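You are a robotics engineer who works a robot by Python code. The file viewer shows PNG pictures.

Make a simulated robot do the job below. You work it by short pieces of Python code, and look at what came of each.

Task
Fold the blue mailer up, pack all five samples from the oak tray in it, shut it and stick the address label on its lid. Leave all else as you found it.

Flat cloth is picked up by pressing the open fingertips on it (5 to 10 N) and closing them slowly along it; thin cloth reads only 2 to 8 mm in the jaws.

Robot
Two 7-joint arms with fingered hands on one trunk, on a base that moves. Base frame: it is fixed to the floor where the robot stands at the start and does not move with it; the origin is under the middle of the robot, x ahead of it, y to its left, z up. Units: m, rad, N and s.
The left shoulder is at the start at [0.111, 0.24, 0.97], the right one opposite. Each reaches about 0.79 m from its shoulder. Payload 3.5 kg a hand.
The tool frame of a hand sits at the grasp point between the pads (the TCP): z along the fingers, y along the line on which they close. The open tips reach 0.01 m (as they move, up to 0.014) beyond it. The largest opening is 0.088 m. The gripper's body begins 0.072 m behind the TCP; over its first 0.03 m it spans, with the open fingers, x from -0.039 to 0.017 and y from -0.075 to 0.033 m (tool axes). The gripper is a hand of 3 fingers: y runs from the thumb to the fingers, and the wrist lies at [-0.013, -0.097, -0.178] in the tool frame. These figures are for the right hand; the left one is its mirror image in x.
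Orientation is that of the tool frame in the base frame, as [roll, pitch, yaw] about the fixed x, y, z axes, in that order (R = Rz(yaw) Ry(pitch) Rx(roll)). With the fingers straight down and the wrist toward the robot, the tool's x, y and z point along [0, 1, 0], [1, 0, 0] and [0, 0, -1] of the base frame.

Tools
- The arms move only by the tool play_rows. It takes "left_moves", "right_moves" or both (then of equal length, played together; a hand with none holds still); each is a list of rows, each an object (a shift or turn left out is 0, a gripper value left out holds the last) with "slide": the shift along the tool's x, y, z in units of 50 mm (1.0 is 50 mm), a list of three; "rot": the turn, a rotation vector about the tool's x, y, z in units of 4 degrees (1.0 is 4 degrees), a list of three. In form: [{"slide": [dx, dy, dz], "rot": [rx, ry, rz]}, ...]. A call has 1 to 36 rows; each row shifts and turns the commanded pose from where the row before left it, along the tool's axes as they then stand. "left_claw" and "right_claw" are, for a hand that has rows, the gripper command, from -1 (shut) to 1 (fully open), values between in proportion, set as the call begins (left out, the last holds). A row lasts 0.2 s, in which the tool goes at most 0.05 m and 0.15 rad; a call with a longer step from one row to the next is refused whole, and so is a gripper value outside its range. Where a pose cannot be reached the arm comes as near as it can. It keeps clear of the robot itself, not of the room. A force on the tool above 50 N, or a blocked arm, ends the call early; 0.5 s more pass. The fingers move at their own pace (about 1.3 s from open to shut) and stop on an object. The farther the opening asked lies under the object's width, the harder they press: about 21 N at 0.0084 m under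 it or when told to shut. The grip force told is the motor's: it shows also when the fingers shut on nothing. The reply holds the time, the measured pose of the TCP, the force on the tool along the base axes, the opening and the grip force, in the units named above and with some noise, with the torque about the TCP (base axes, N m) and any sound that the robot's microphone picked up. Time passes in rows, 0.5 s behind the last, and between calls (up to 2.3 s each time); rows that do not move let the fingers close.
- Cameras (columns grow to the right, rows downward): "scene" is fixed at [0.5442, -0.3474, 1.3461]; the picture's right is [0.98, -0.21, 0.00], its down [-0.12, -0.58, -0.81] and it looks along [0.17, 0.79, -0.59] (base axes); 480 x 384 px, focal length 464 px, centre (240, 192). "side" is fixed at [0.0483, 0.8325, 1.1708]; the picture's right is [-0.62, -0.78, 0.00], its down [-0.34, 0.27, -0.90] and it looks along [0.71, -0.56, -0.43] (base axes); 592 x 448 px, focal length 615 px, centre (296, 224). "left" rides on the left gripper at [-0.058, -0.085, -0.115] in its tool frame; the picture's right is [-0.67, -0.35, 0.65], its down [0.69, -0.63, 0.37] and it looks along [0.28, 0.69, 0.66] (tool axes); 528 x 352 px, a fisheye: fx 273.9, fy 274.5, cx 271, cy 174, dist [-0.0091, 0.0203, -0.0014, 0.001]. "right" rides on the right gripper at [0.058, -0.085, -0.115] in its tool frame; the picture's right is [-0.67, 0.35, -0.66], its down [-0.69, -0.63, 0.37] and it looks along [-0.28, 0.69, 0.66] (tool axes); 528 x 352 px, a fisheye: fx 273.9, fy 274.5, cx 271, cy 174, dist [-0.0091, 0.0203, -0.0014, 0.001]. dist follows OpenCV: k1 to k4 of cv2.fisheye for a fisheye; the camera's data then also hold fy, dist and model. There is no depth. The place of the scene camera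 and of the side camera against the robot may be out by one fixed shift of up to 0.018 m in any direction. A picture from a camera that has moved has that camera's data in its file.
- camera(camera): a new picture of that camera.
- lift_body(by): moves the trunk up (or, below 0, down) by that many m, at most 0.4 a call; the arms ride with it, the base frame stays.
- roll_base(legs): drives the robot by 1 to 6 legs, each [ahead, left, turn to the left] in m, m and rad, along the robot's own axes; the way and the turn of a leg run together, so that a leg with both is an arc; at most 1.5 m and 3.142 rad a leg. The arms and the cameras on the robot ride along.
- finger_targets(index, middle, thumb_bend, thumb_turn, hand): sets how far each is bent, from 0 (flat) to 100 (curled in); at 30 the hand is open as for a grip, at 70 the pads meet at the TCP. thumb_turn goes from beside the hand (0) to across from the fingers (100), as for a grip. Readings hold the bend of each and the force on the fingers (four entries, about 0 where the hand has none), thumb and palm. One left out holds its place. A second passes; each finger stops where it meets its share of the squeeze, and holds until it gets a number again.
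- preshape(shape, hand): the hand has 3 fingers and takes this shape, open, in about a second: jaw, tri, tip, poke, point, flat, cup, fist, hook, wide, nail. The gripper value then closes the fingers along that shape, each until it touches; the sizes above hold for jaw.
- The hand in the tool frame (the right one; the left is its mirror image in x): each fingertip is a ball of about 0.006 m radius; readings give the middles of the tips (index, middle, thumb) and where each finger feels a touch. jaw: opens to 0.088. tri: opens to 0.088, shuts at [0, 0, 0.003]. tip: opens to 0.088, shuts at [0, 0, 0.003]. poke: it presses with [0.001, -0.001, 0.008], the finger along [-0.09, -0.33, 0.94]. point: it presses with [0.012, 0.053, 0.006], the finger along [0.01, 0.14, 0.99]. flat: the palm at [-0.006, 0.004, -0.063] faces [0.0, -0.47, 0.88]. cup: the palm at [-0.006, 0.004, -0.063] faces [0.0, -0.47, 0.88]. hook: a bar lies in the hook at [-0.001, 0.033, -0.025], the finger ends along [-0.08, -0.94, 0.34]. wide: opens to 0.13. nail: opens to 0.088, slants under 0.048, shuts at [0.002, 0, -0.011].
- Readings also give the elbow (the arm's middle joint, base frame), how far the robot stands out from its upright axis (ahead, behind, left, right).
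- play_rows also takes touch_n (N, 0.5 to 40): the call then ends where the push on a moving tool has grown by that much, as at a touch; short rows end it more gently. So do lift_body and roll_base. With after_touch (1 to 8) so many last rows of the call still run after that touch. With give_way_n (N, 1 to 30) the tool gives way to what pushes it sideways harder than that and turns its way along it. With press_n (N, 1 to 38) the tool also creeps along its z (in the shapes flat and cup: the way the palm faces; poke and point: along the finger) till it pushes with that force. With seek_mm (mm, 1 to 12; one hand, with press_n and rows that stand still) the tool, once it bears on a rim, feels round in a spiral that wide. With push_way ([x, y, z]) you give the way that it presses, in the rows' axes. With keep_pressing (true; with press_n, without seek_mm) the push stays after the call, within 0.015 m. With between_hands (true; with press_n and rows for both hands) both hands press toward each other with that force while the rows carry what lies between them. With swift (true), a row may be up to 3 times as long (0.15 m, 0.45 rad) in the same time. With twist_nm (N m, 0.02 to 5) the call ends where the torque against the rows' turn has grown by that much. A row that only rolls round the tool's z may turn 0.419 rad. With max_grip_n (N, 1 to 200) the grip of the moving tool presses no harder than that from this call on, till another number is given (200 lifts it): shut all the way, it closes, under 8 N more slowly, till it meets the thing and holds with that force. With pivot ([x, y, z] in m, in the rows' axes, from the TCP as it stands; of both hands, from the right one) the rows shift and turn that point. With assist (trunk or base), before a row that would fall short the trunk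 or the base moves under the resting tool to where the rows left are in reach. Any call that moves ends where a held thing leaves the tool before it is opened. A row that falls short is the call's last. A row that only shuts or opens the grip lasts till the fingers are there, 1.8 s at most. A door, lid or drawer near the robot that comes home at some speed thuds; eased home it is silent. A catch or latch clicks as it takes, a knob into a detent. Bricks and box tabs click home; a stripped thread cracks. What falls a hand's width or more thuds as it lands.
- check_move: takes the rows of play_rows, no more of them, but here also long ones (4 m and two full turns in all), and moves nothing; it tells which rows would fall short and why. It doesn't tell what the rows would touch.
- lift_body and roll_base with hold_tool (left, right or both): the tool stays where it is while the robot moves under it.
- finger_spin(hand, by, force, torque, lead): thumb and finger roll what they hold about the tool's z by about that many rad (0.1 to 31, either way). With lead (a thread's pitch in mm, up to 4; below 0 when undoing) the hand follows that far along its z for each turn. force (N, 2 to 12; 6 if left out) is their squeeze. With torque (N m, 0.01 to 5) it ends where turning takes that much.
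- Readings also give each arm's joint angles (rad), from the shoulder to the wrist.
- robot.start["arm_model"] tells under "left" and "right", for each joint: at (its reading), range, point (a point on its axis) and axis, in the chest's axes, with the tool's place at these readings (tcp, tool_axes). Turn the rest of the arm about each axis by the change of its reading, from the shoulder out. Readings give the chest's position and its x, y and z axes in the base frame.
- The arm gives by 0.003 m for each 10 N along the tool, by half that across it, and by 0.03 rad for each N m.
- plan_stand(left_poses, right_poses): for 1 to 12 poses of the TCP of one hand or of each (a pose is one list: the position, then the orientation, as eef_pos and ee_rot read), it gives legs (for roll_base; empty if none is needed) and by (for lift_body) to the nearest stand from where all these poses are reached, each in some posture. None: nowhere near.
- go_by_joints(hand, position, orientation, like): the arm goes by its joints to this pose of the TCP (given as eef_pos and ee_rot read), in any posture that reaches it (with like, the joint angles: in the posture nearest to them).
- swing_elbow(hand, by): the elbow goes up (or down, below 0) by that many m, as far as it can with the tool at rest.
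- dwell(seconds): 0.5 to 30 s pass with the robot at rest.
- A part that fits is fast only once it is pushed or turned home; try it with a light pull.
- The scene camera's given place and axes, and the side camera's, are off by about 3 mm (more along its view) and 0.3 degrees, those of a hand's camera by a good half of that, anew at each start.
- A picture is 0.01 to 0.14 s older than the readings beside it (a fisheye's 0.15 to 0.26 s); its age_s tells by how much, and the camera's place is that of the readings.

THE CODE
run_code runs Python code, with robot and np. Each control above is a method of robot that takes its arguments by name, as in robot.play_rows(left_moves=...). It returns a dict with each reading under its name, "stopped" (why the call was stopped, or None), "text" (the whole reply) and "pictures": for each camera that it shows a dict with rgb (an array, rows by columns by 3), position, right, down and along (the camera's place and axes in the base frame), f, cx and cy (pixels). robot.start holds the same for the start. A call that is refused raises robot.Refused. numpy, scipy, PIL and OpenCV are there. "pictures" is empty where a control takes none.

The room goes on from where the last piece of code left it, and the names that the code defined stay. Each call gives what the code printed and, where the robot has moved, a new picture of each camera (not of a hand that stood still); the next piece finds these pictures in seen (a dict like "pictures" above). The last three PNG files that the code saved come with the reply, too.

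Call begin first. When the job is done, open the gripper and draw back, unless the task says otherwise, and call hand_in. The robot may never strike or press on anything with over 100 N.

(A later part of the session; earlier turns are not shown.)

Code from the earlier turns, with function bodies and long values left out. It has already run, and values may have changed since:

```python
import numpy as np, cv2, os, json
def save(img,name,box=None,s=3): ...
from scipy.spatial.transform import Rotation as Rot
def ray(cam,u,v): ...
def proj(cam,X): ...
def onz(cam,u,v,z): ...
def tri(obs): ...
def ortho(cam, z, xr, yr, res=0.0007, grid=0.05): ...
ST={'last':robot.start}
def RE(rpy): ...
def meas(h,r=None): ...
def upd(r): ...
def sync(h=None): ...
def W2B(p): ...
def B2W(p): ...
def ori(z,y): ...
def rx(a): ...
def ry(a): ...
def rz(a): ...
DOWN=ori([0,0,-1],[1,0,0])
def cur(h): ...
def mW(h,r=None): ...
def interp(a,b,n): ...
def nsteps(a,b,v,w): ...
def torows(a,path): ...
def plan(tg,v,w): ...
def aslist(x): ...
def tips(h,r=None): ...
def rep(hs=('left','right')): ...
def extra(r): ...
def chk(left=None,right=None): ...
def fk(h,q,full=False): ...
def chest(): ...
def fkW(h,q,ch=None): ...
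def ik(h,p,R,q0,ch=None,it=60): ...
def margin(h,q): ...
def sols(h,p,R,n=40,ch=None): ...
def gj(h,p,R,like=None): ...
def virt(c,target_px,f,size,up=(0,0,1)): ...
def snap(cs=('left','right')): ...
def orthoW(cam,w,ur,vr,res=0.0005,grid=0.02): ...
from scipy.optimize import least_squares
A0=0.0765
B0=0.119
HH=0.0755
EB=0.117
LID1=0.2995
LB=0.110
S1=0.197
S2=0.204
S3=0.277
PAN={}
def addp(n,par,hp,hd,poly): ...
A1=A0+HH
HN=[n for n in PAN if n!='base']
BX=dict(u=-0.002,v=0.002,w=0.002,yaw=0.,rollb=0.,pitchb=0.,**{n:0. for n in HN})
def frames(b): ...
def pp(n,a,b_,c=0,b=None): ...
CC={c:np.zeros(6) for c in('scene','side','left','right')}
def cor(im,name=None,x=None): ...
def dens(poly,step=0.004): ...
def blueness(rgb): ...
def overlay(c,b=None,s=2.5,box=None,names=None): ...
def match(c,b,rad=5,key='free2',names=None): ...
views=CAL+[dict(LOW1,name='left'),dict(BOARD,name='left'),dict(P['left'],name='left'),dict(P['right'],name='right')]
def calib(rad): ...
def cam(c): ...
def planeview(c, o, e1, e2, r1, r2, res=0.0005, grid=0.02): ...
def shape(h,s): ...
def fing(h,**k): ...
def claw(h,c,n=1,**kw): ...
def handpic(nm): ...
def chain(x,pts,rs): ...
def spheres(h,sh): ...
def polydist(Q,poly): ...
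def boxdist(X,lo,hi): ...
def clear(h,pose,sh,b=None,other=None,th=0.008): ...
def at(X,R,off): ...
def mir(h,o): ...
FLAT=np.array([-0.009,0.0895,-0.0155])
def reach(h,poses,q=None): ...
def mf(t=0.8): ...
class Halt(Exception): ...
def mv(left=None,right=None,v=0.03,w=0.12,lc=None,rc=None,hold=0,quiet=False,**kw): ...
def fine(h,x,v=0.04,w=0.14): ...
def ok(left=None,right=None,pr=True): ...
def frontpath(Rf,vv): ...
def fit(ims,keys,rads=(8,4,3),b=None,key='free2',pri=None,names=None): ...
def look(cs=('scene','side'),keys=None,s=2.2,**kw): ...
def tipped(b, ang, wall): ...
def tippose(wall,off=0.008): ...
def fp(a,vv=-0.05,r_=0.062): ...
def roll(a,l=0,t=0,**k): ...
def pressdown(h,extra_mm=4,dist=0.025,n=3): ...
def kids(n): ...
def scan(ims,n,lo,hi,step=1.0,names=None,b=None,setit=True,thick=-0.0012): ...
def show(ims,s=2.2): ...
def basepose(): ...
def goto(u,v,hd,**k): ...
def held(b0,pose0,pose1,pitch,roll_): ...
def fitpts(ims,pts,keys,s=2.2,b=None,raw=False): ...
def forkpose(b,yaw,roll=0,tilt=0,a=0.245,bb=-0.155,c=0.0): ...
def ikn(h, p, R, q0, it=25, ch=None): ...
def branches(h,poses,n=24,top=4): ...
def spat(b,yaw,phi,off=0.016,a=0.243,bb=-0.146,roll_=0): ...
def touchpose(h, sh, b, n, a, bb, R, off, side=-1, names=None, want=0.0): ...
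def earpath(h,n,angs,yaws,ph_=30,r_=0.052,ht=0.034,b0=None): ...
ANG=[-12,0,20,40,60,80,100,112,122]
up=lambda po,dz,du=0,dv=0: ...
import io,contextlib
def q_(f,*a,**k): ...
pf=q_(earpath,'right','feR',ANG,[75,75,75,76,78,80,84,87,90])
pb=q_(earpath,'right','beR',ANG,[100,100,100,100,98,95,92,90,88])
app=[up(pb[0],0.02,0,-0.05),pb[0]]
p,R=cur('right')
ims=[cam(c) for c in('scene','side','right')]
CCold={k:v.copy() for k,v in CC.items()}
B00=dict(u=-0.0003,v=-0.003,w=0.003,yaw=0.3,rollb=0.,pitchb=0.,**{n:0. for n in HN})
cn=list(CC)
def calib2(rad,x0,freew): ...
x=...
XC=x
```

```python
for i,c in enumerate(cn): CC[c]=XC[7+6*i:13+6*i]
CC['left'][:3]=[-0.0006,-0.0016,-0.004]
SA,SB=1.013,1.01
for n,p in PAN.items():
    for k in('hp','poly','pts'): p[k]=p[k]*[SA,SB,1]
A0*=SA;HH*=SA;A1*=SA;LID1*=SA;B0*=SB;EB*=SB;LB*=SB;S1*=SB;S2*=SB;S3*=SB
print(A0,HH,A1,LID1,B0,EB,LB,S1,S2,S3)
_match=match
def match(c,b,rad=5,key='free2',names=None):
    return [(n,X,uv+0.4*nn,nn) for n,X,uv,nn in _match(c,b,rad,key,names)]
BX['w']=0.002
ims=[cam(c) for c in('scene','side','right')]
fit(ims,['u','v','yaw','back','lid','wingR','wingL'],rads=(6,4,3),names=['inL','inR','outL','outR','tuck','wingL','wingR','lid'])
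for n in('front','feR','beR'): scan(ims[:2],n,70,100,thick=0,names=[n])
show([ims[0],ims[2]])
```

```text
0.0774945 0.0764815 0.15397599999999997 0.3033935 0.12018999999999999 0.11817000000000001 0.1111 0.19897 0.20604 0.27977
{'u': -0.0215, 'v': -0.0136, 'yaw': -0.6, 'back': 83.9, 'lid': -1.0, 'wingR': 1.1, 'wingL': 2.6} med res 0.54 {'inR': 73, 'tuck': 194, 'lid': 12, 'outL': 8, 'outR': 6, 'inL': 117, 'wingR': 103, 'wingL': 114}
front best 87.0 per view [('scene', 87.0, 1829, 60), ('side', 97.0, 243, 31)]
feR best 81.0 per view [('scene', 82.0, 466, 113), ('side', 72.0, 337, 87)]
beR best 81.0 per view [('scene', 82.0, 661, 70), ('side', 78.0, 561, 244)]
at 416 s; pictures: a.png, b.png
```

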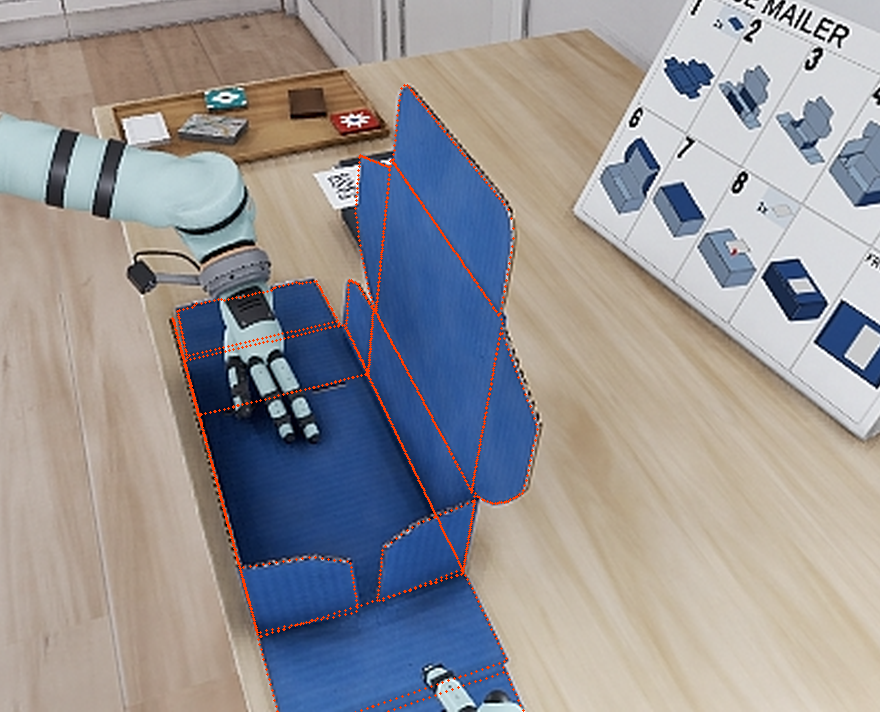

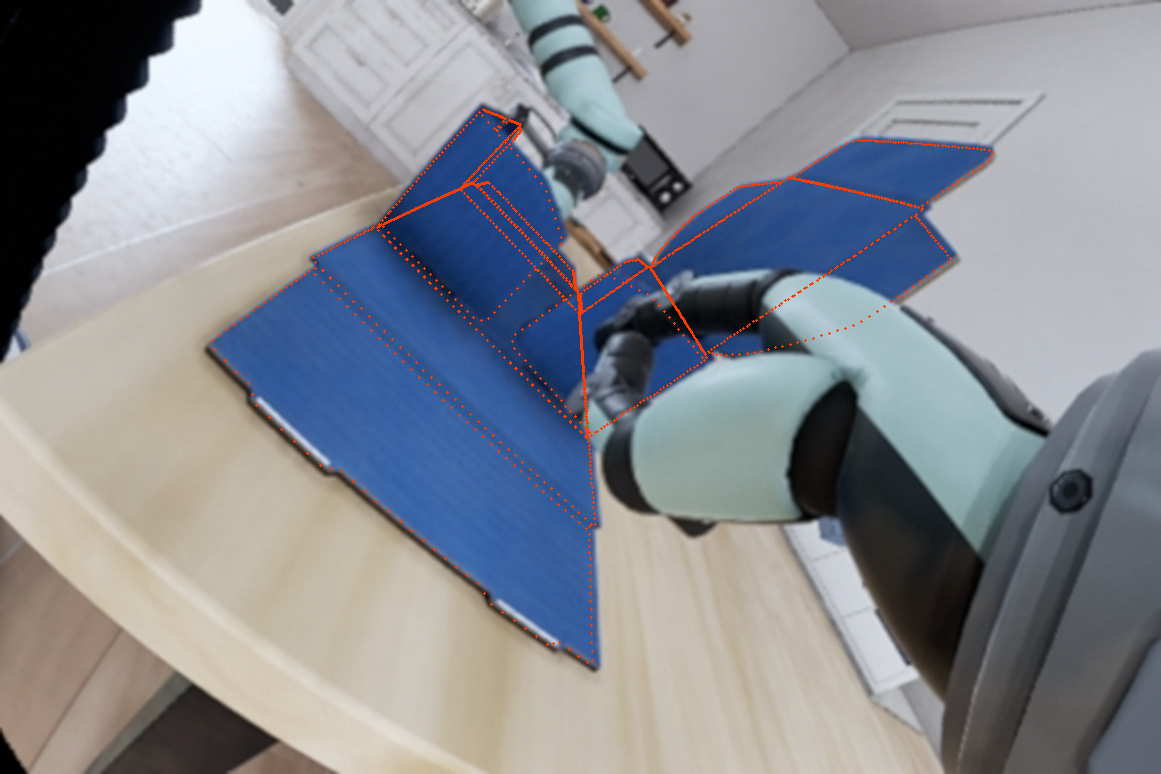

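```python
p,R=cur('right');Rn=rz(90+BX['yaw'])@DOWN
edge=pp('inR',0,-S3);print(edge)
mv(right=[(p+[0,0,0.05],R),(np.array([edge[0],edge[1]+0.005,0.06]),Rn)],v=0.015,quiet=True)
shape('right','nail');r=claw('right',-0.25,6);print(r['right_fingertips'],r['right_bend'])
r=fing('right',index=100);print(r['right_fingertips'],r['right_bend'])
NT=np.array(r['right_fingertips'][2])
po=at(edge+[0,-0.016,0.014],Rn,NT);mv(right=po,v=0.01)
mv(right=up(po,-0.02),v=0.002,touch_n=2.5);print(tips('right')[2],mf())
```

```text
[-0.0244 -0.2934  0.002 ]
[[0.0014, 0.0226, -0.0102], [-0.0069, -0.0031, -0.0392], [0.0005, -0.0234, -0.0119]] [64.0, 93.0, 44.0, 100.0]
[[0.0041, -0.0042, -0.0265], [-0.0069, -0.0031, -0.0392], [0.0005, -0.0234, -0.0119]] [85.0, 93.0, 44.0, 100.0]
  r p [-0.025  -0.2865 -0.0003] err [-1.4 -0.5 -4.4] rot err 0.8 F [ 0.3 -0.4 -0.2] w 0.0264 gf 0.0 ff [0.0, 0.0, 0.1, 0.0, 0.0, 0.0]
  >> ["stopped in row 5 (right hand): the force on the tool changed by as much as was asked; the commanded pose now lies on the row's line, as far along as the tool got"]
  r p [-0.0232 -0.2875 -0.0054] err [ 0.5 -1.5 10.5] rot err 0.8 F [-0.1 -0.7 -0.5] w 0.0262 gf 0.3 ff [0.0, 0.1, 0.0, 0.1, 0.3, 0.0]
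[-0.0248 -0.3109  0.0062] {'left': array([ 0.07, -2.47,  6.54]), 'right': array([0.01, 0.06, 0.49])}
at 427 s; pictures: scene, right, side
```

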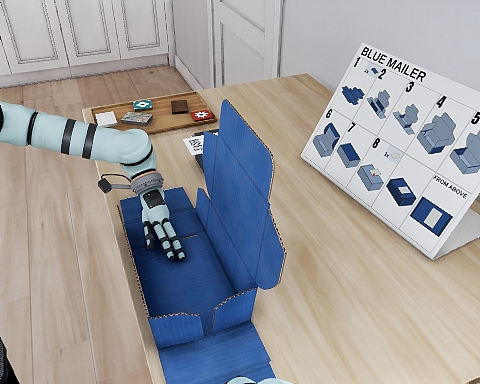

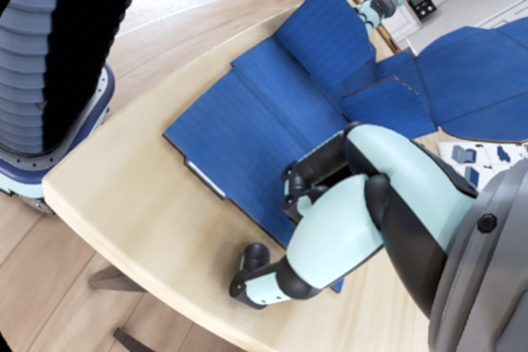

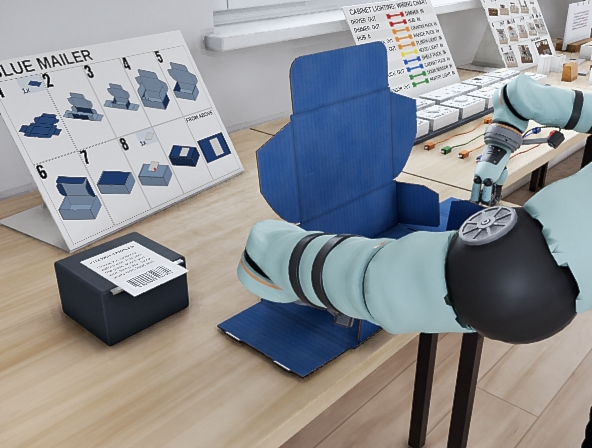

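```python
p,R=cur('left');mv(left=(p+[0,0,-0.004],R),v=0.002,quiet=True)
p,R=cur('right');mv(right=(p+[0,0,-0.0015],R),v=0.002,quiet=True);print(mf())
for i in range(6):
    p,R=cur('right');mv(right=(p+[0,0.004 if i else 0.008,0],R),v=0.002,quiet=True);f=mf(0.6);print(tips('right')[2],f,ST['last']['right_finger forces'][4])
    if f['right'][1]<-3.5: break
c=cam('right');save(c['rgb'],'a.png',(150,130,370,330),4)
```

```text
{'left': array([-0.84,  1.62,  6.33]), 'right': array([ 0.08, -0.71,  2.46])}
[-0.0256 -0.3038  0.0061] {'left': array([-0.8 ,  2.04,  6.14]), 'right': array([-0.28, -2.18,  3.91])} 4.0
[-0.0248 -0.2999  0.007 ] {'left': array([-0.18,  0.6 ,  5.76]), 'right': array([-0.23, -0.76,  2.11])} 1.9
[-0.0237 -0.2979  0.007 ] {'left': array([-0.65,  1.45,  6.03]), 'right': array([-0.14, -5.  ,  4.12])} 6.8
at 434 s; pictures: scene, right, left, side, a.png
```

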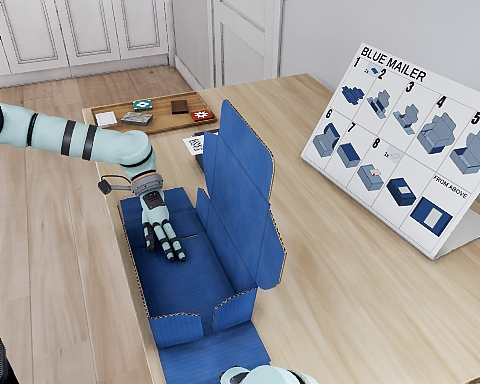

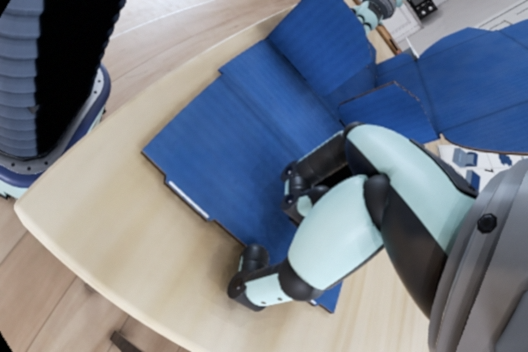

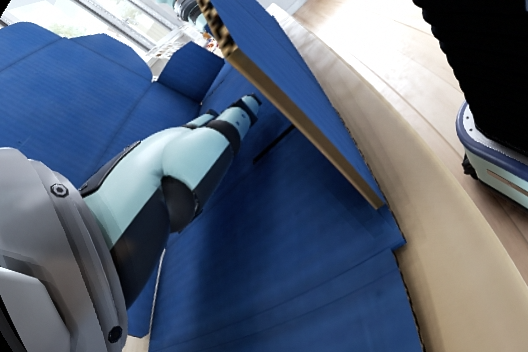

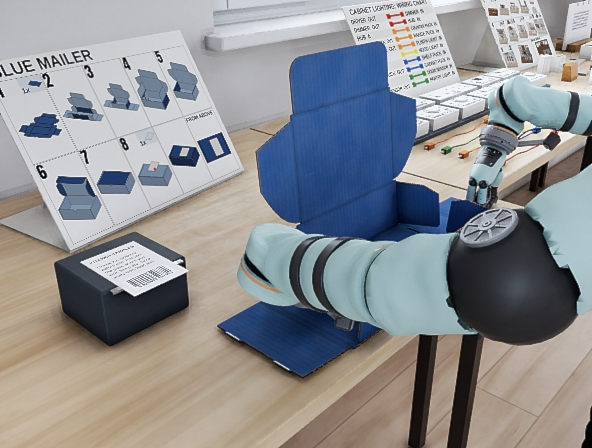

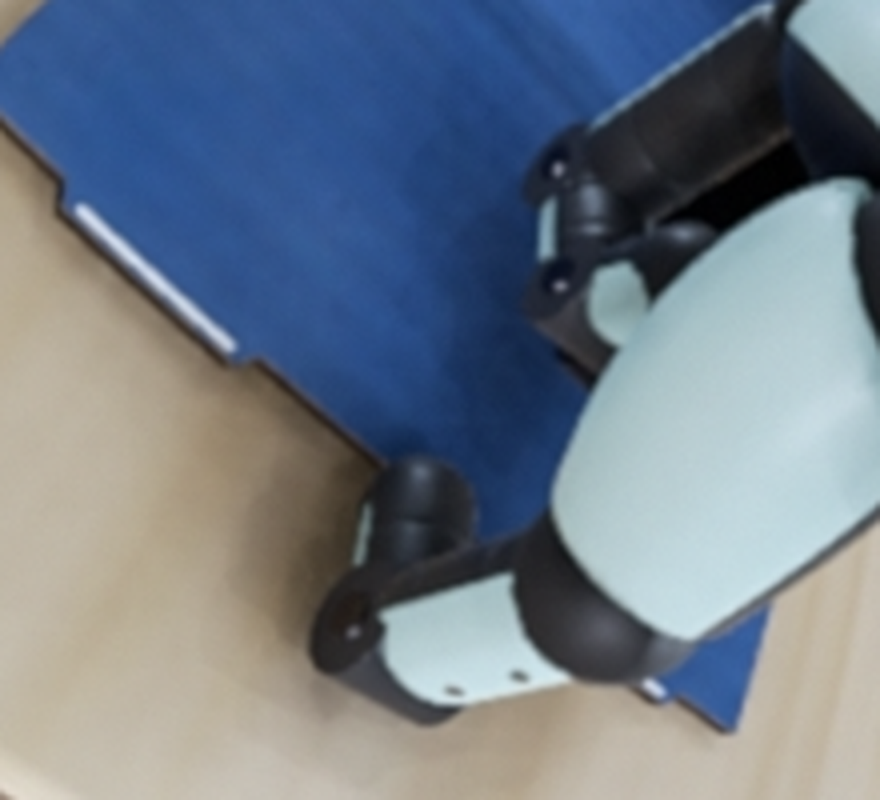

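```python
for i in range(4):
    p,R=cur('right');mv(right=(p+[0,0.0003,0.004],R),v=0.002,quiet=True);f=mf(0.6);print(tips('right')[2],f,ST['last']['right_finger forces'][4])
c=cam('right');save(c['rgb'],'a.png',(120,100,370,330),3)
```

```text
[-0.025  -0.2982  0.0083] {'left': array([-0.66,  0.93,  6.13]), 'right': array([ 0.52, -2.23, -0.28])} 2.5
[-0.0275 -0.2983  0.0111] {'left': array([-0.43,  1.56,  5.86]), 'right': array([ 0.48, -2.3 ,  0.06])} 2.6
[-0.0245 -0.2982  0.0153] {'left': array([-0.03,  0.44,  5.76]), 'right': array([-0.07, -1.66, -0.33])} 2.1
[-0.0267 -0.2953  0.0204] {'left': array([0.13, 0.54, 6.15]), 'right': array([ 0.4 , -1.63, -0.17])} 1.6
at 440 s; pictures: scene, right, side, a.png
```

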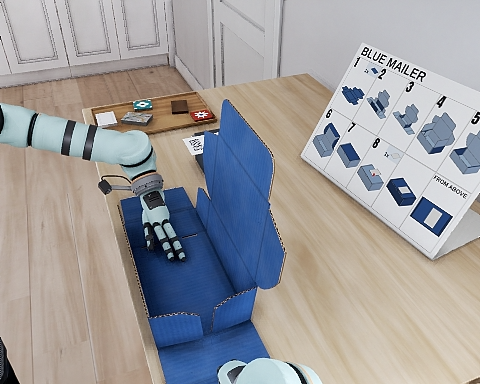

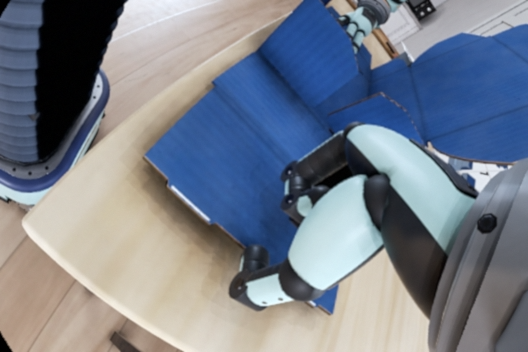

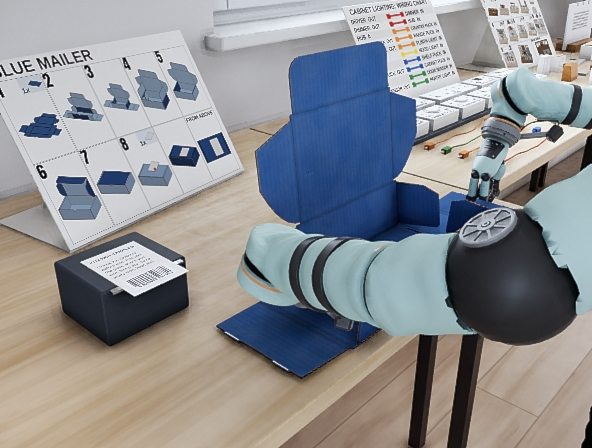

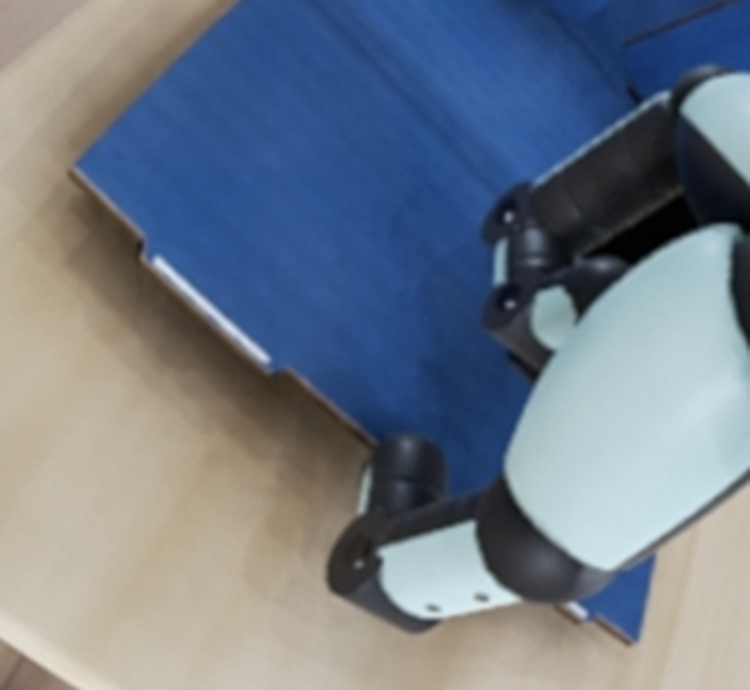

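```python
def rotabout(po,c,axis,ang):
    Q=Rot.from_rotvec(np.array(axis)/np.linalg.norm(axis)*np.radians(ang)).as_matrix();return (np.array(c)+Q@(po[0]-np.array(c)),Q@po[1])
def nailarc(h,n,a0,a1,step=5,want=2.8):
    s=1 if h=='left' else -1;c=pp('base',0,s*B0);ax=frames(BX)['base'][0][:,0]*s;a=a0
    while a<a1-1e-6:
        rad=tips(h)[2]-c;rad-=ax*(rad@ax);rad/=np.linalg.norm(rad);f=mf(0.6)[h];fr=f@rad
        dr=-np.clip((want-fr)*0.0006,-0.001,0.0015)
        print('ang %.0f'%a,'tip',tips(h)[2],'F',f,'radial %.1f'%fr,'thumb',ST['last'][h+'_finger forces'][4])
        if a>a0 and ST['last'][h+'_finger forces'][4]<0.3: print('lost');return False
        po=cur(h);po=(po[0]+rad*dr,po[1]);mv(**{h:[rotabout(po,c,ax,step*k/4) for k in range(1,5)]},v=0.004,quiet=True);a+=step
    print('end',tips(h)[2],mf(0.6));return True
c=pp('base',0,-B0);ax=-frames(BX)['base'][0][:,0]
e=rotabout(cur('right'),c,ax,45);print(clear('right',e,'nail',dict(BX,outR=50),th=0.03,other=(cur('left'),'flat')),ok(right=[rotabout(cur('right'),c,ax,a) for a in range(5,50,5)]))
p,R=cur('right');t=tips('right')[2];mv(right=rotabout((p+[0,0.001,0],R),t,ax,5),v=0.002,w=0.02,quiet=True)
nailarc('right','outR',5,50)
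```

```text
{'outR': ('index', 18.5), 'spR': ('index', 12.5), 'inR': ('thumb', -2.0)} True
ang 5 tip [-0.0251 -0.2963  0.0204] F [-0.18 -3.84  0.2 ] radial 3.8 thumb 3.8
ang 10 tip [-0.0251 -0.2909  0.0361] F [ 0.06  0.01 -0.1 ] radial -0.0 thumb 0.0
lost
at 444 s; pictures: scene, right, side
```

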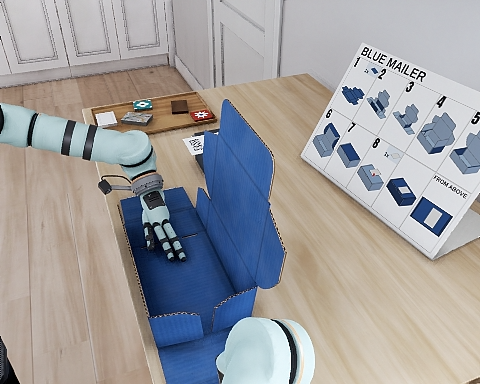

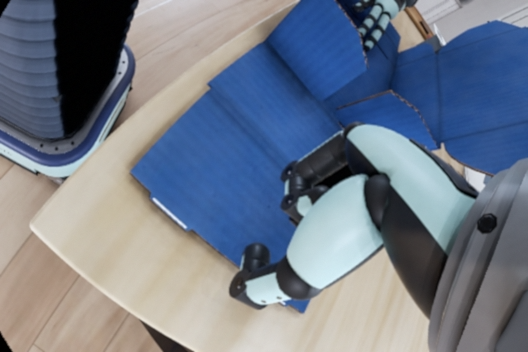

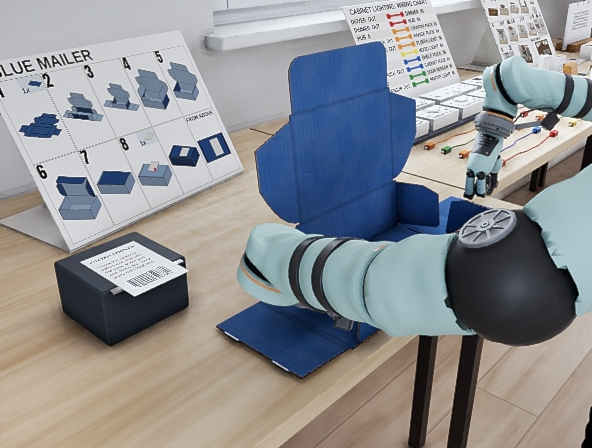

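```python
p,R=cur('right');mv(right=[(p+[0,-0.01,0.05],R),(np.array([-0.05,-0.38,0.12]),rz(75)@DOWN)],v=0.015,quiet=True)
shape('right','flat')
p,R=cur('left');print(mf())
mv(left=(p+[-0.053,0,0],R),v=0.004);print(mf())
BX['u']-=0.05
ims=[cam(c) for c in('scene','side','right')]
BASEN=['inL','inR','outL','outR','tuck','wingL','wingR','lid']
fit(ims,['u','v','yaw','back'],rads=(16,10,6,3),names=BASEN);show([ims[0],ims[2]])
```

```text
{'left': array([-0.3 ,  0.68,  6.13]), 'right': array([ 0.16, -0.25, -0.05])}
  l p [-0.0876  0.1203 -0.0293] err [ 0.3 -3.7  9.3] rot err 2.2 F [ 1.5 -0.1  6.7] w 0.0001 gf 0.0 ff [0.0, 7.1, 0.0, 0.1, 0.1, 0.1]
{'left': array([2.31, 0.02, 7.18]), 'right': array([ 0.34, -0.02,  0.03])}
{'u': -0.0421, 'v': -0.0125, 'yaw': 1.9, 'back': 80.8} med res 0.65 {'inR': 111, 'tuck': 171, 'lid': 12, 'outL': 9, 'outR': 10, 'inL': 136, 'wingR': 133, 'wingL': 110}
at 452 s; pictures: scene, right, left, side, a.png, b.png
```

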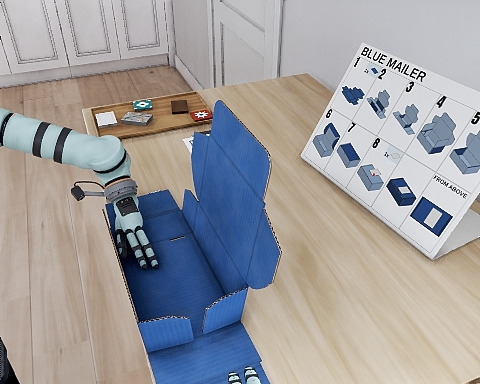

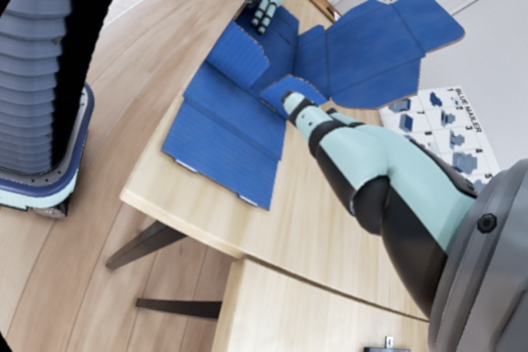

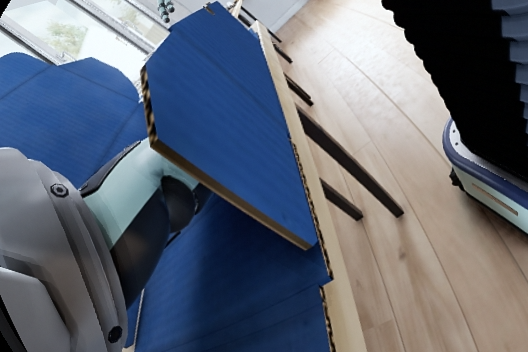

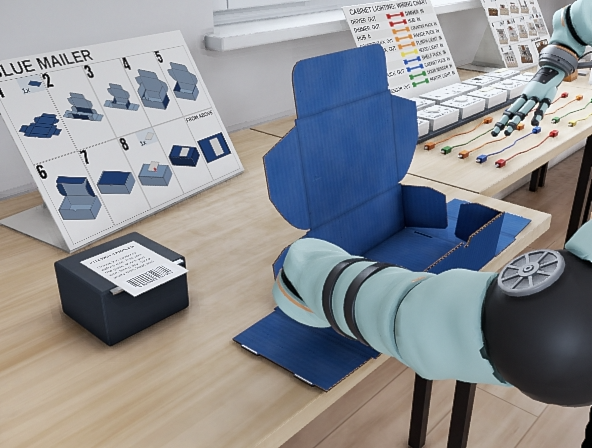

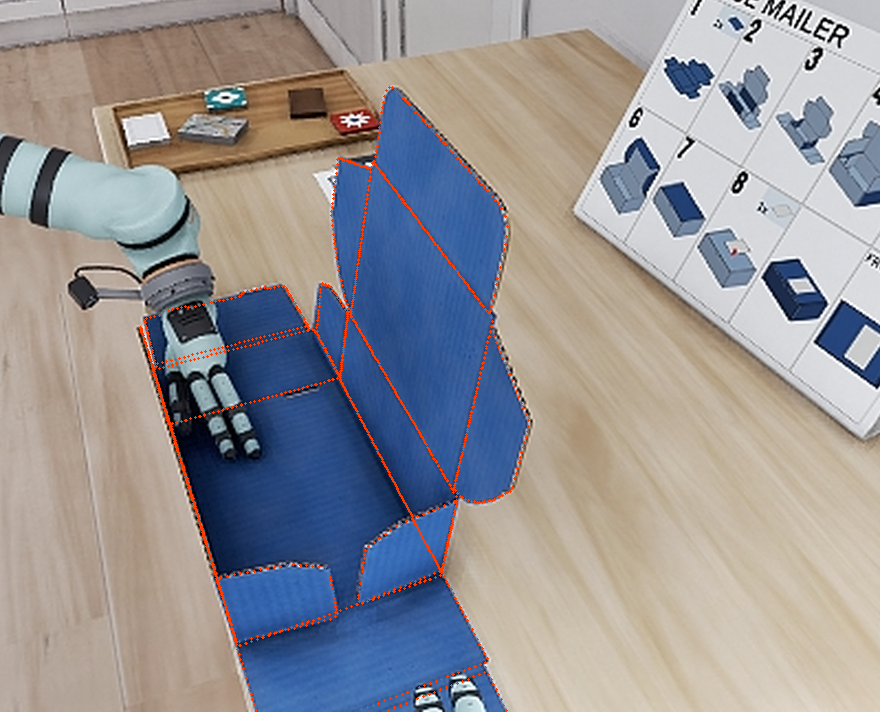

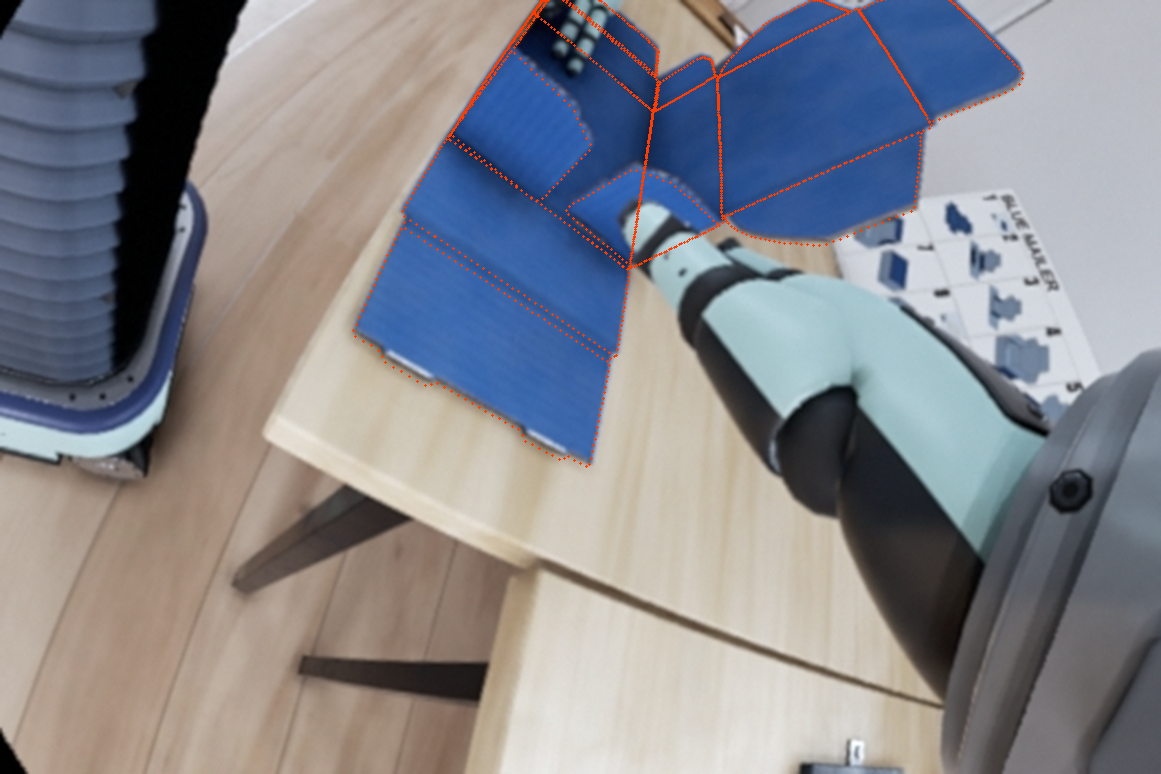

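```python
p,R=cur('left');mv(left=[(p+[0.008,0,0.02],R),(p+[0.015,0,0.13],R)],v=0.015,quiet=True)
shape('left','jaw')
mv(left=(np.array([-0.115,0.0,0.15]),DOWN),lc=-0.1,quiet=True)
ims=[cam(c) for c in('scene','side','right')]
fit(ims,['u','v','yaw','back'],rads=(6,3),names=BASEN);scan(ims[:2],'front',70,100,thick=0,names=['front'])
B1=dict(BX);Ry=rz(B1['yaw'])
PIN=(pp('front',-A0-0.045,0.005,0),Ry@DOWN)
mv(left=[(PIN[0]+[0,0,0.06],PIN[1]),PIN],v=0.012,hold=1,quiet=True)
r=claw('left',-1,6,max_grip_n=20);rep(['left'])
hb=pp('base',A0,0);axb=Ry@np.array([0,1.,0])
PUP=rotabout(PIN,hb,axb,13);PUP=(PUP[0],Ry@ry(8)@DOWN)
mv(left=PUP,v=0.006,w=0.03)
BX.update(pitchb=13);d=hb-pp('base',A0,0);BX['u']+=d[0];BX['w']+=d[2]
ims=[cam(c) for c in('scene','side','right')]
fit(ims,['u','v','w','yaw','pitchb','rollb','back'],rads=(12,6,3),names=BASEN);show([ims[0],ims[2]])
Rr=rz(B1['yaw']+80)@ry(-31)@DOWN;S0=at(pp('inR',-0.035,-0.24,0,B1)*[1,1,0]+[0,0,0.011],Rr,FLAT)
print(clear('right',S0,'flat',th=0.02))
```

```text
{'u': -0.0425, 'v': -0.0115, 'yaw': 1.9, 'back': 80.7} med res 0.59 {'inR': 111, 'tuck': 167, 'lid': 11, 'outL': 10, 'outR': 10, 'inL': 146, 'wingR': 100, 'wingL': 110}
front best 87.0 per view [('scene', 87.0, 1821, 58), ('side', 85.0, 1363, 84)]
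  l p [-0.1219 -0.0092  0.054 ] err [ 0.6 -0.1  7.1] rot err 0.6 F [ 0.4  0.5 -0.2] w 0.0001 gf 20.0 ff [12.1, 8.7, 0.0, 0.1, 19.0, 0.0]
  l p [-0.1098 -0.0094  0.0884] err [-1.4 -0.7  7.2] rot err 0.9 F [0.5 0.1 0.6] w 0.0001 gf 19.9 ff [11.7, 7.3, 0.0, 0.0, 19.1, 0.0]
{'u': -0.0426, 'v': -0.0068, 'w': 0.0231, 'yaw': 5.4, 'pitchb': 13.9, 'rollb': -0.1, 'back': 80.5} med res 0.36 {'inR': 87, 'tuck': 178, 'lid': 14, 'outL': 6, 'outR': 9, 'inL': 137, 'wingR': 111, 'wingL': 128}
{'inR': ('middle', 7.2), 'table': ('thumb', -8.6)}
at 466 s; pictures: scene, left, side, a.png, b.png
```

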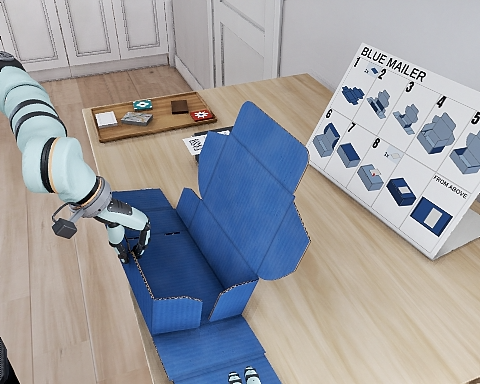

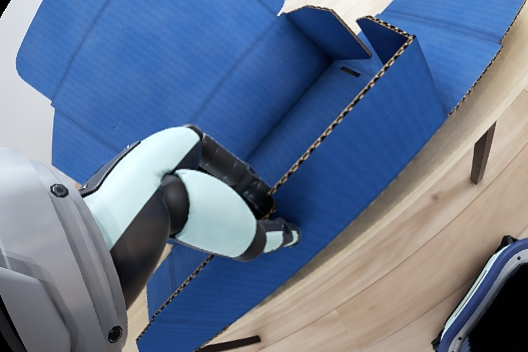

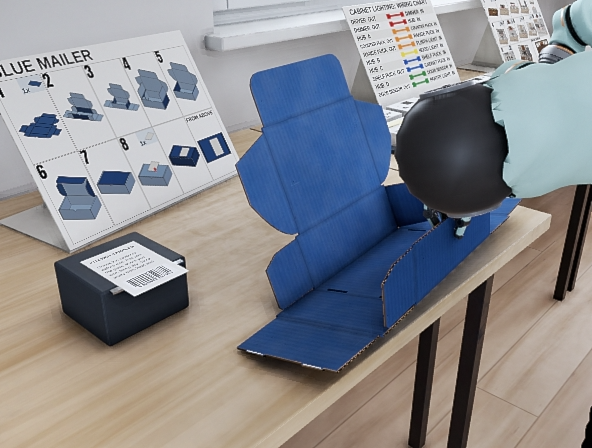

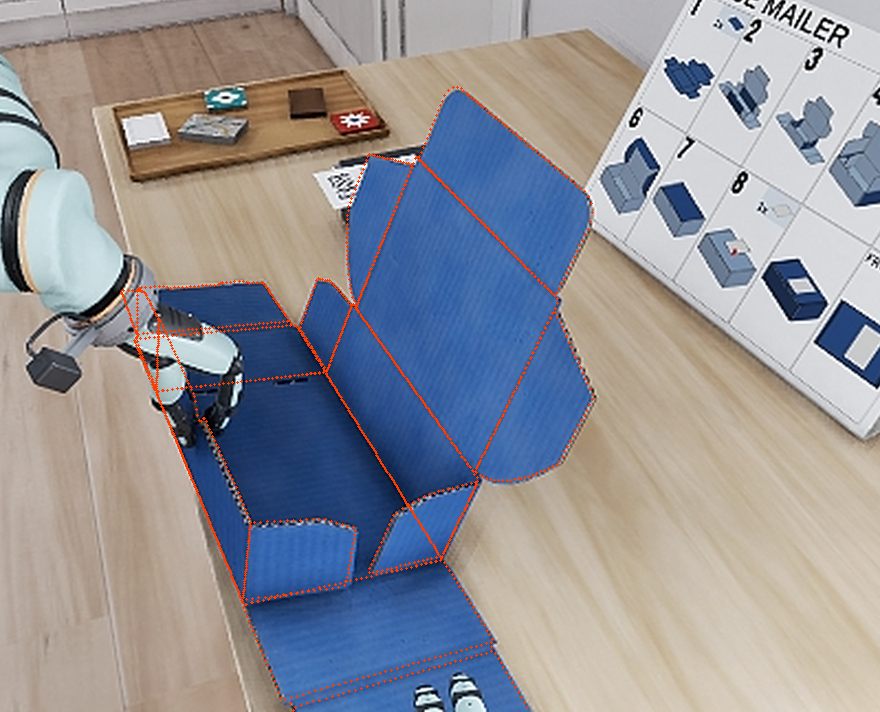

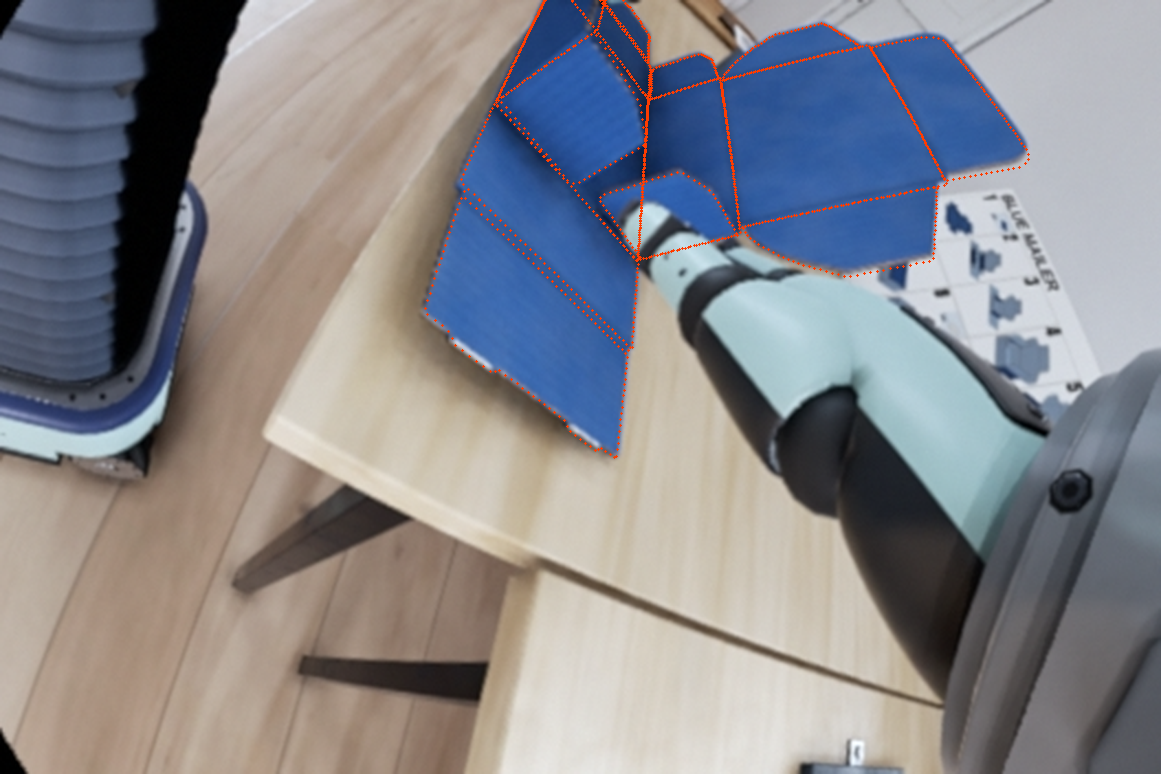

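```python
def settle(*hs):
    upd(robot.dwell(seconds=0.5))
    for h in(hs or('left','right')): sync(h)
settle()
B1.update(yaw=3.5,v=-0.009)
for ph_,w_ in[(18,.011),(22,.012),(24,.014)]:
    Rr=rz(B1['yaw']+82)@ry(-ph_)@DOWN;S0=at(pp('inR',-0.04,-0.246,0)*[1,1,0]+[0,0,w_],Rr,FLAT);print(ph_,clear('right',S0,'flat',th=0.02))
Rr=rz(B1['yaw']+82)@ry(-20)@DOWN;S0=at(pp('inR',-0.04,-0.246,0)*[1,1,0]+[0,0,0.012],Rr,FLAT)
Spre=up(S0,0,-0.004,-0.06);app=[up(Spre,0.08),up(Spre,0.015)]
assert ok(right=app+[Spre,S0])
mv(right=app,v=0.015,quiet=True);settle('right')
mv(right=[Spre,S0],v=0.005,touch_n=3.5);print(tips('right'))
Ry=rz(B1['yaw'])
mv(left=(np.array([-0.122,-0.009,0.058]),Ry@DOWN),v=0.005,w=0.03,quiet=True)
pressdown('left',2,n=4)
BX.update(B1);BX.update(outR=10)
ims=[cam(c) for c in('scene','side','right')]
fit(ims[:2],['u','v','yaw','pitchb','back','outR'],rads=(12,6,3),names=BASEN);show([ims[0],ims[2]])
```

```text
18 {'inR': ('middle', -5.0), 'table': ('index', 4.1)}
22 {'inR': ('middle', -2.9), 'table': ('index', 4.4)}
24 {'inR': ('middle', -3.6), 'table': ('index', 6.0)}
  r p [-0.0762 -0.3332 -0.0342] err [-2.8 -0.  -1. ] rot err 0.2 F [ 0.3 -0.4 -0.7] w 0.0 gf 0.1 ff [0.0, 0.1, 0.1, 0.1, 0.0, 0.0]
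[[-0.0811 -0.2635  0.0138]
 [-0.0612 -0.256   0.0114]
 [-0.1075 -0.2997  0.0191]]
  >> ["stopped in row 4 (left hand): the force on the tool changed by as much as was asked; the commanded pose now lies on the row's line, as far along as the tool got"]
press left [-0.1195 -0.0084  0.0528] [-0.11  0.33  4.26] [11.7, 8.3, 0.0, 0.0, 20.1, 0.0]
{'u': -0.0423, 'v': -0.0032, 'yaw': 6.3, 'pitchb': -0.9, 'back': 79.3, 'outR': 13.1} med res 0.38 {'inR': 17, 'tuck': 155, 'lid': 10, 'outL': 6, 'outR': 2, 'inL': 103, 'wingR': 95, 'wingL': 95}
at 477 s; pictures: scene, right, left, side, a.png, b.png
```

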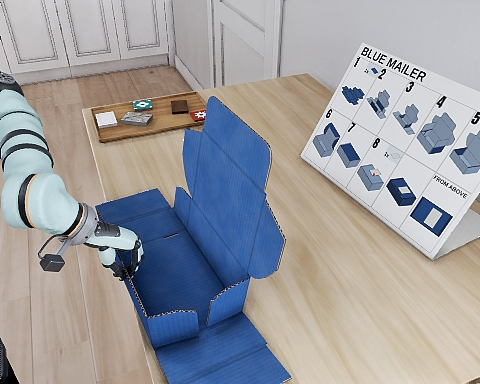

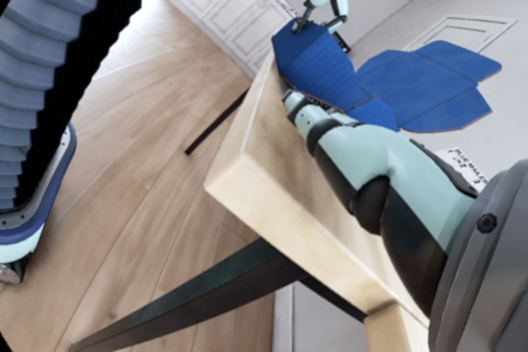

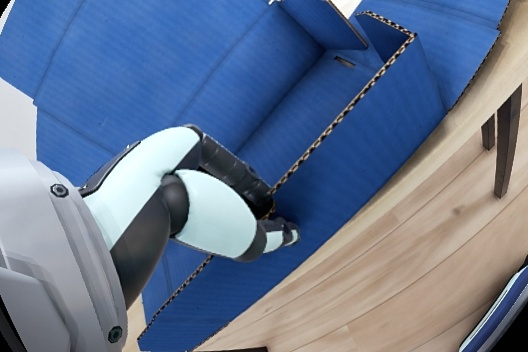

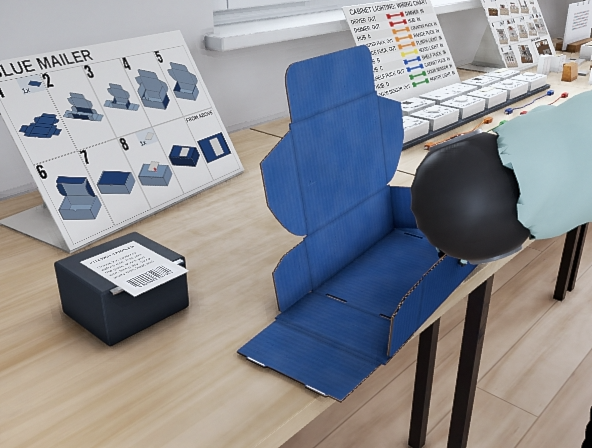

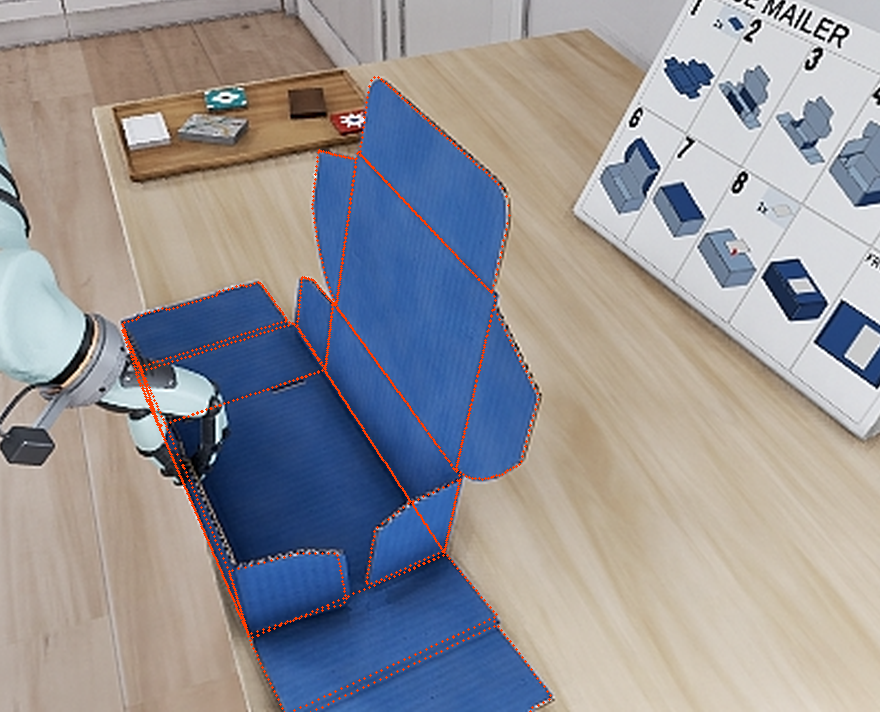

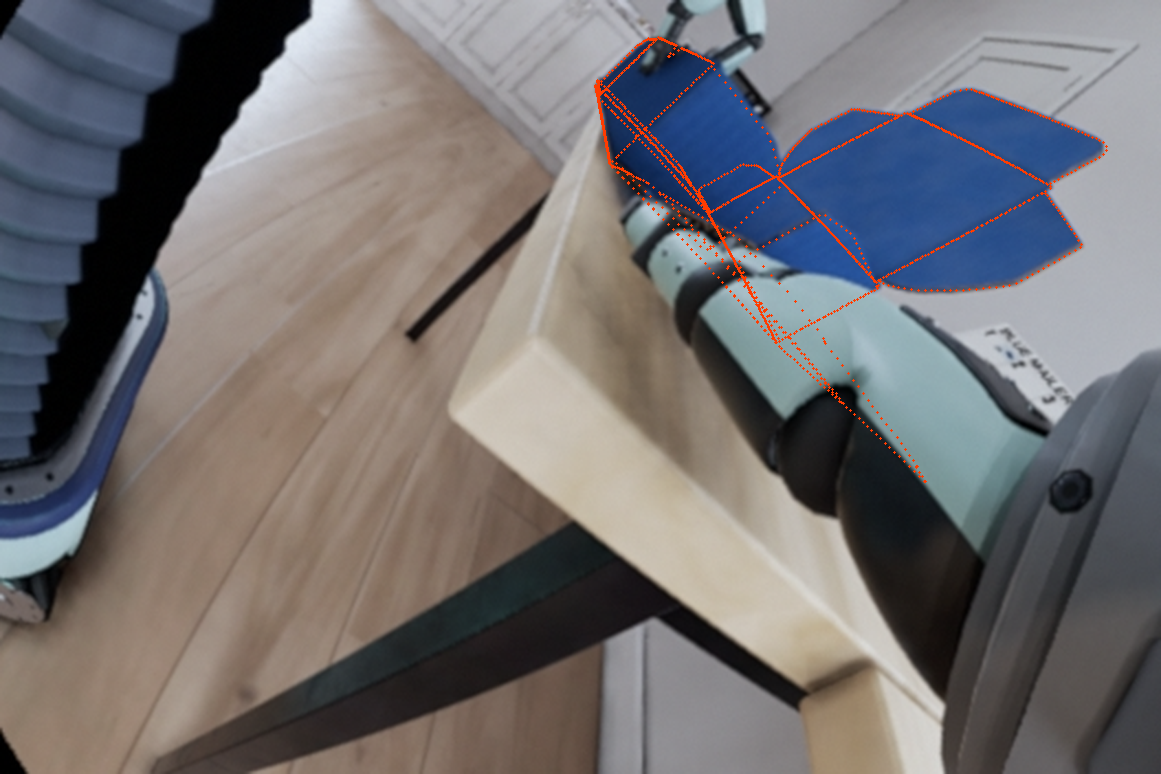

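```python
pl,Rl=cur('left');pr,Rr=cur('right')
mv(left=[(pl+[0,0,0.002],Rl),(pl+[0.02,0,0.002],rz(-4)@Rl)],right=[(pr,Rr),(pr+[0.015,0,0],Rr)],v=0.003,quiet=True)
pressdown('left',3,n=3.5)
BX['u']+=0.02;BX['yaw']-=3;BX['pitchb']=0
ims=[cam(c) for c in('scene','side','right')]
fit(ims[:2],['u','v','yaw','back','outR'],rads=(12,6,3),names=BASEN)
B1=dict(BX);ps=[]
for a,ph_,bb in[(20,20,.25),(35,20,.255),(50,18,.258),(65,15,.26),(78,12,.26),(88,10,.26)]:
    b=dict(B1,outR=a,spR=1.5,inR=1.5);po=touchpose('right','flat',b,'inR',-0.02,-bb,rz(B1['yaw']+85)@ry(-ph_)@DOWN,FLAT);ps.append(po);print(a,po[0],clear('right',po,'flat',b,th=0.015))
assert ok(right=ps)
for po in ps:
    mv(right=po,v=0.006,w=0.04,quiet=True);print(mf(0.5),ST['last']['right_finger forces'])
BX.update(outR=88,spR=1.5,inR=1.5)
ims=[cam(c) for c in('scene','side','right')]
fit(ims[:2],['u','v','yaw','back'],rads=(6,3),names=['inL','outL','tuck','wingL','lid']);scan(ims,'outR',70,100,thick=0);show([ims[0],ims[1]])
```

```text
>> ["stopped in row 2 (left hand): the force on the tool changed by as much as was asked; the commanded pose now lies on the row's line, as far along as the tool got"]
press left [-0.0997 -0.0079  0.0522] [-1.23  1.11  8.76] [12.5, 8.5, 0.0, 0.1, 21.1, 0.1]
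{'u': -0.0233, 'v': -0.0016, 'yaw': 7.5, 'back': 80.6, 'outR': 11.8} med res 0.53 {'inR': 21, 'tuck': 156, 'lid': 10, 'outL': 6, 'outR': 2, 'inL': 106, 'wingR': 96, 'wingL': 95}
20 [-0.0167 -0.3268 -0.0066] {'inR': ('middle', -0.3)}
35 [-0.0182 -0.3152  0.0301] {'inR': ('middle', -0.0)}
50 [-0.0209 -0.2959  0.0622] {'inR': ('middle', -0.0)}
65 [-0.0246 -0.2693  0.0888] {'inR': ('middle', -0.0)}
78 [-0.0284 -0.2417  0.1043] {'inR': ('middle', -0.0)}
88 [-0.0315 -0.2189  0.1111] {'inR': ('middle', -0.0)}
{'left': array([-2.  ,  1.76,  8.12]), 'right': array([-0.67, -0.31, -0.82])} [0.9, 0.0, 0.0, 0.0, 0.0, 0.0]
{'left': array([-3.07,  0.83,  8.06]), 'right': array([-0.29, -0.64, -1.52])} [0.0, 1.2, 0.0, 0.1, 0.0, 0.1]
{'left': array([-1.18,  0.14,  7.62]), 'right': array([-0.25, -0.66, -0.6 ])} [0.1, 1.0, 0.0, 0.0, 0.0, 0.0]
{'left': array([-0.69,  0.66,  8.05]), 'right': array([-0.08, -0.31, -0.42])} [0.1, 0.9, 0.0, 0.0, 0.0, 0.0]
{'left': array([-0.87,  0.24,  7.4 ]), 'right': array([-0.02, -0.75,  0.63])} [0.0, 0.8, 0.0, 0.0, 0.1, 0.0]
{'left': array([-0.22,  0.07,  7.34]), 'right': array([-0.28, -0.75, -0.51])} [0.1, 0.7, 0.0, 0.0, 0.0, 0.1]
{'u': -0.02, 'v': -0.0018, 'yaw': 8.4, 'back': 80.9} med res 0.52 {'tuck': 156, 'lid': 9, 'outL': 6, 'inL': 114, 'wingL': 96}
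outR best 88.0 per view [('scene', 88.0, 853, 103), ('side', 91.0, 473, 187), ('right', 89.0, 361, 214)]
at 496 s; pictures: scene, right, left, side, a.png, b.png
```

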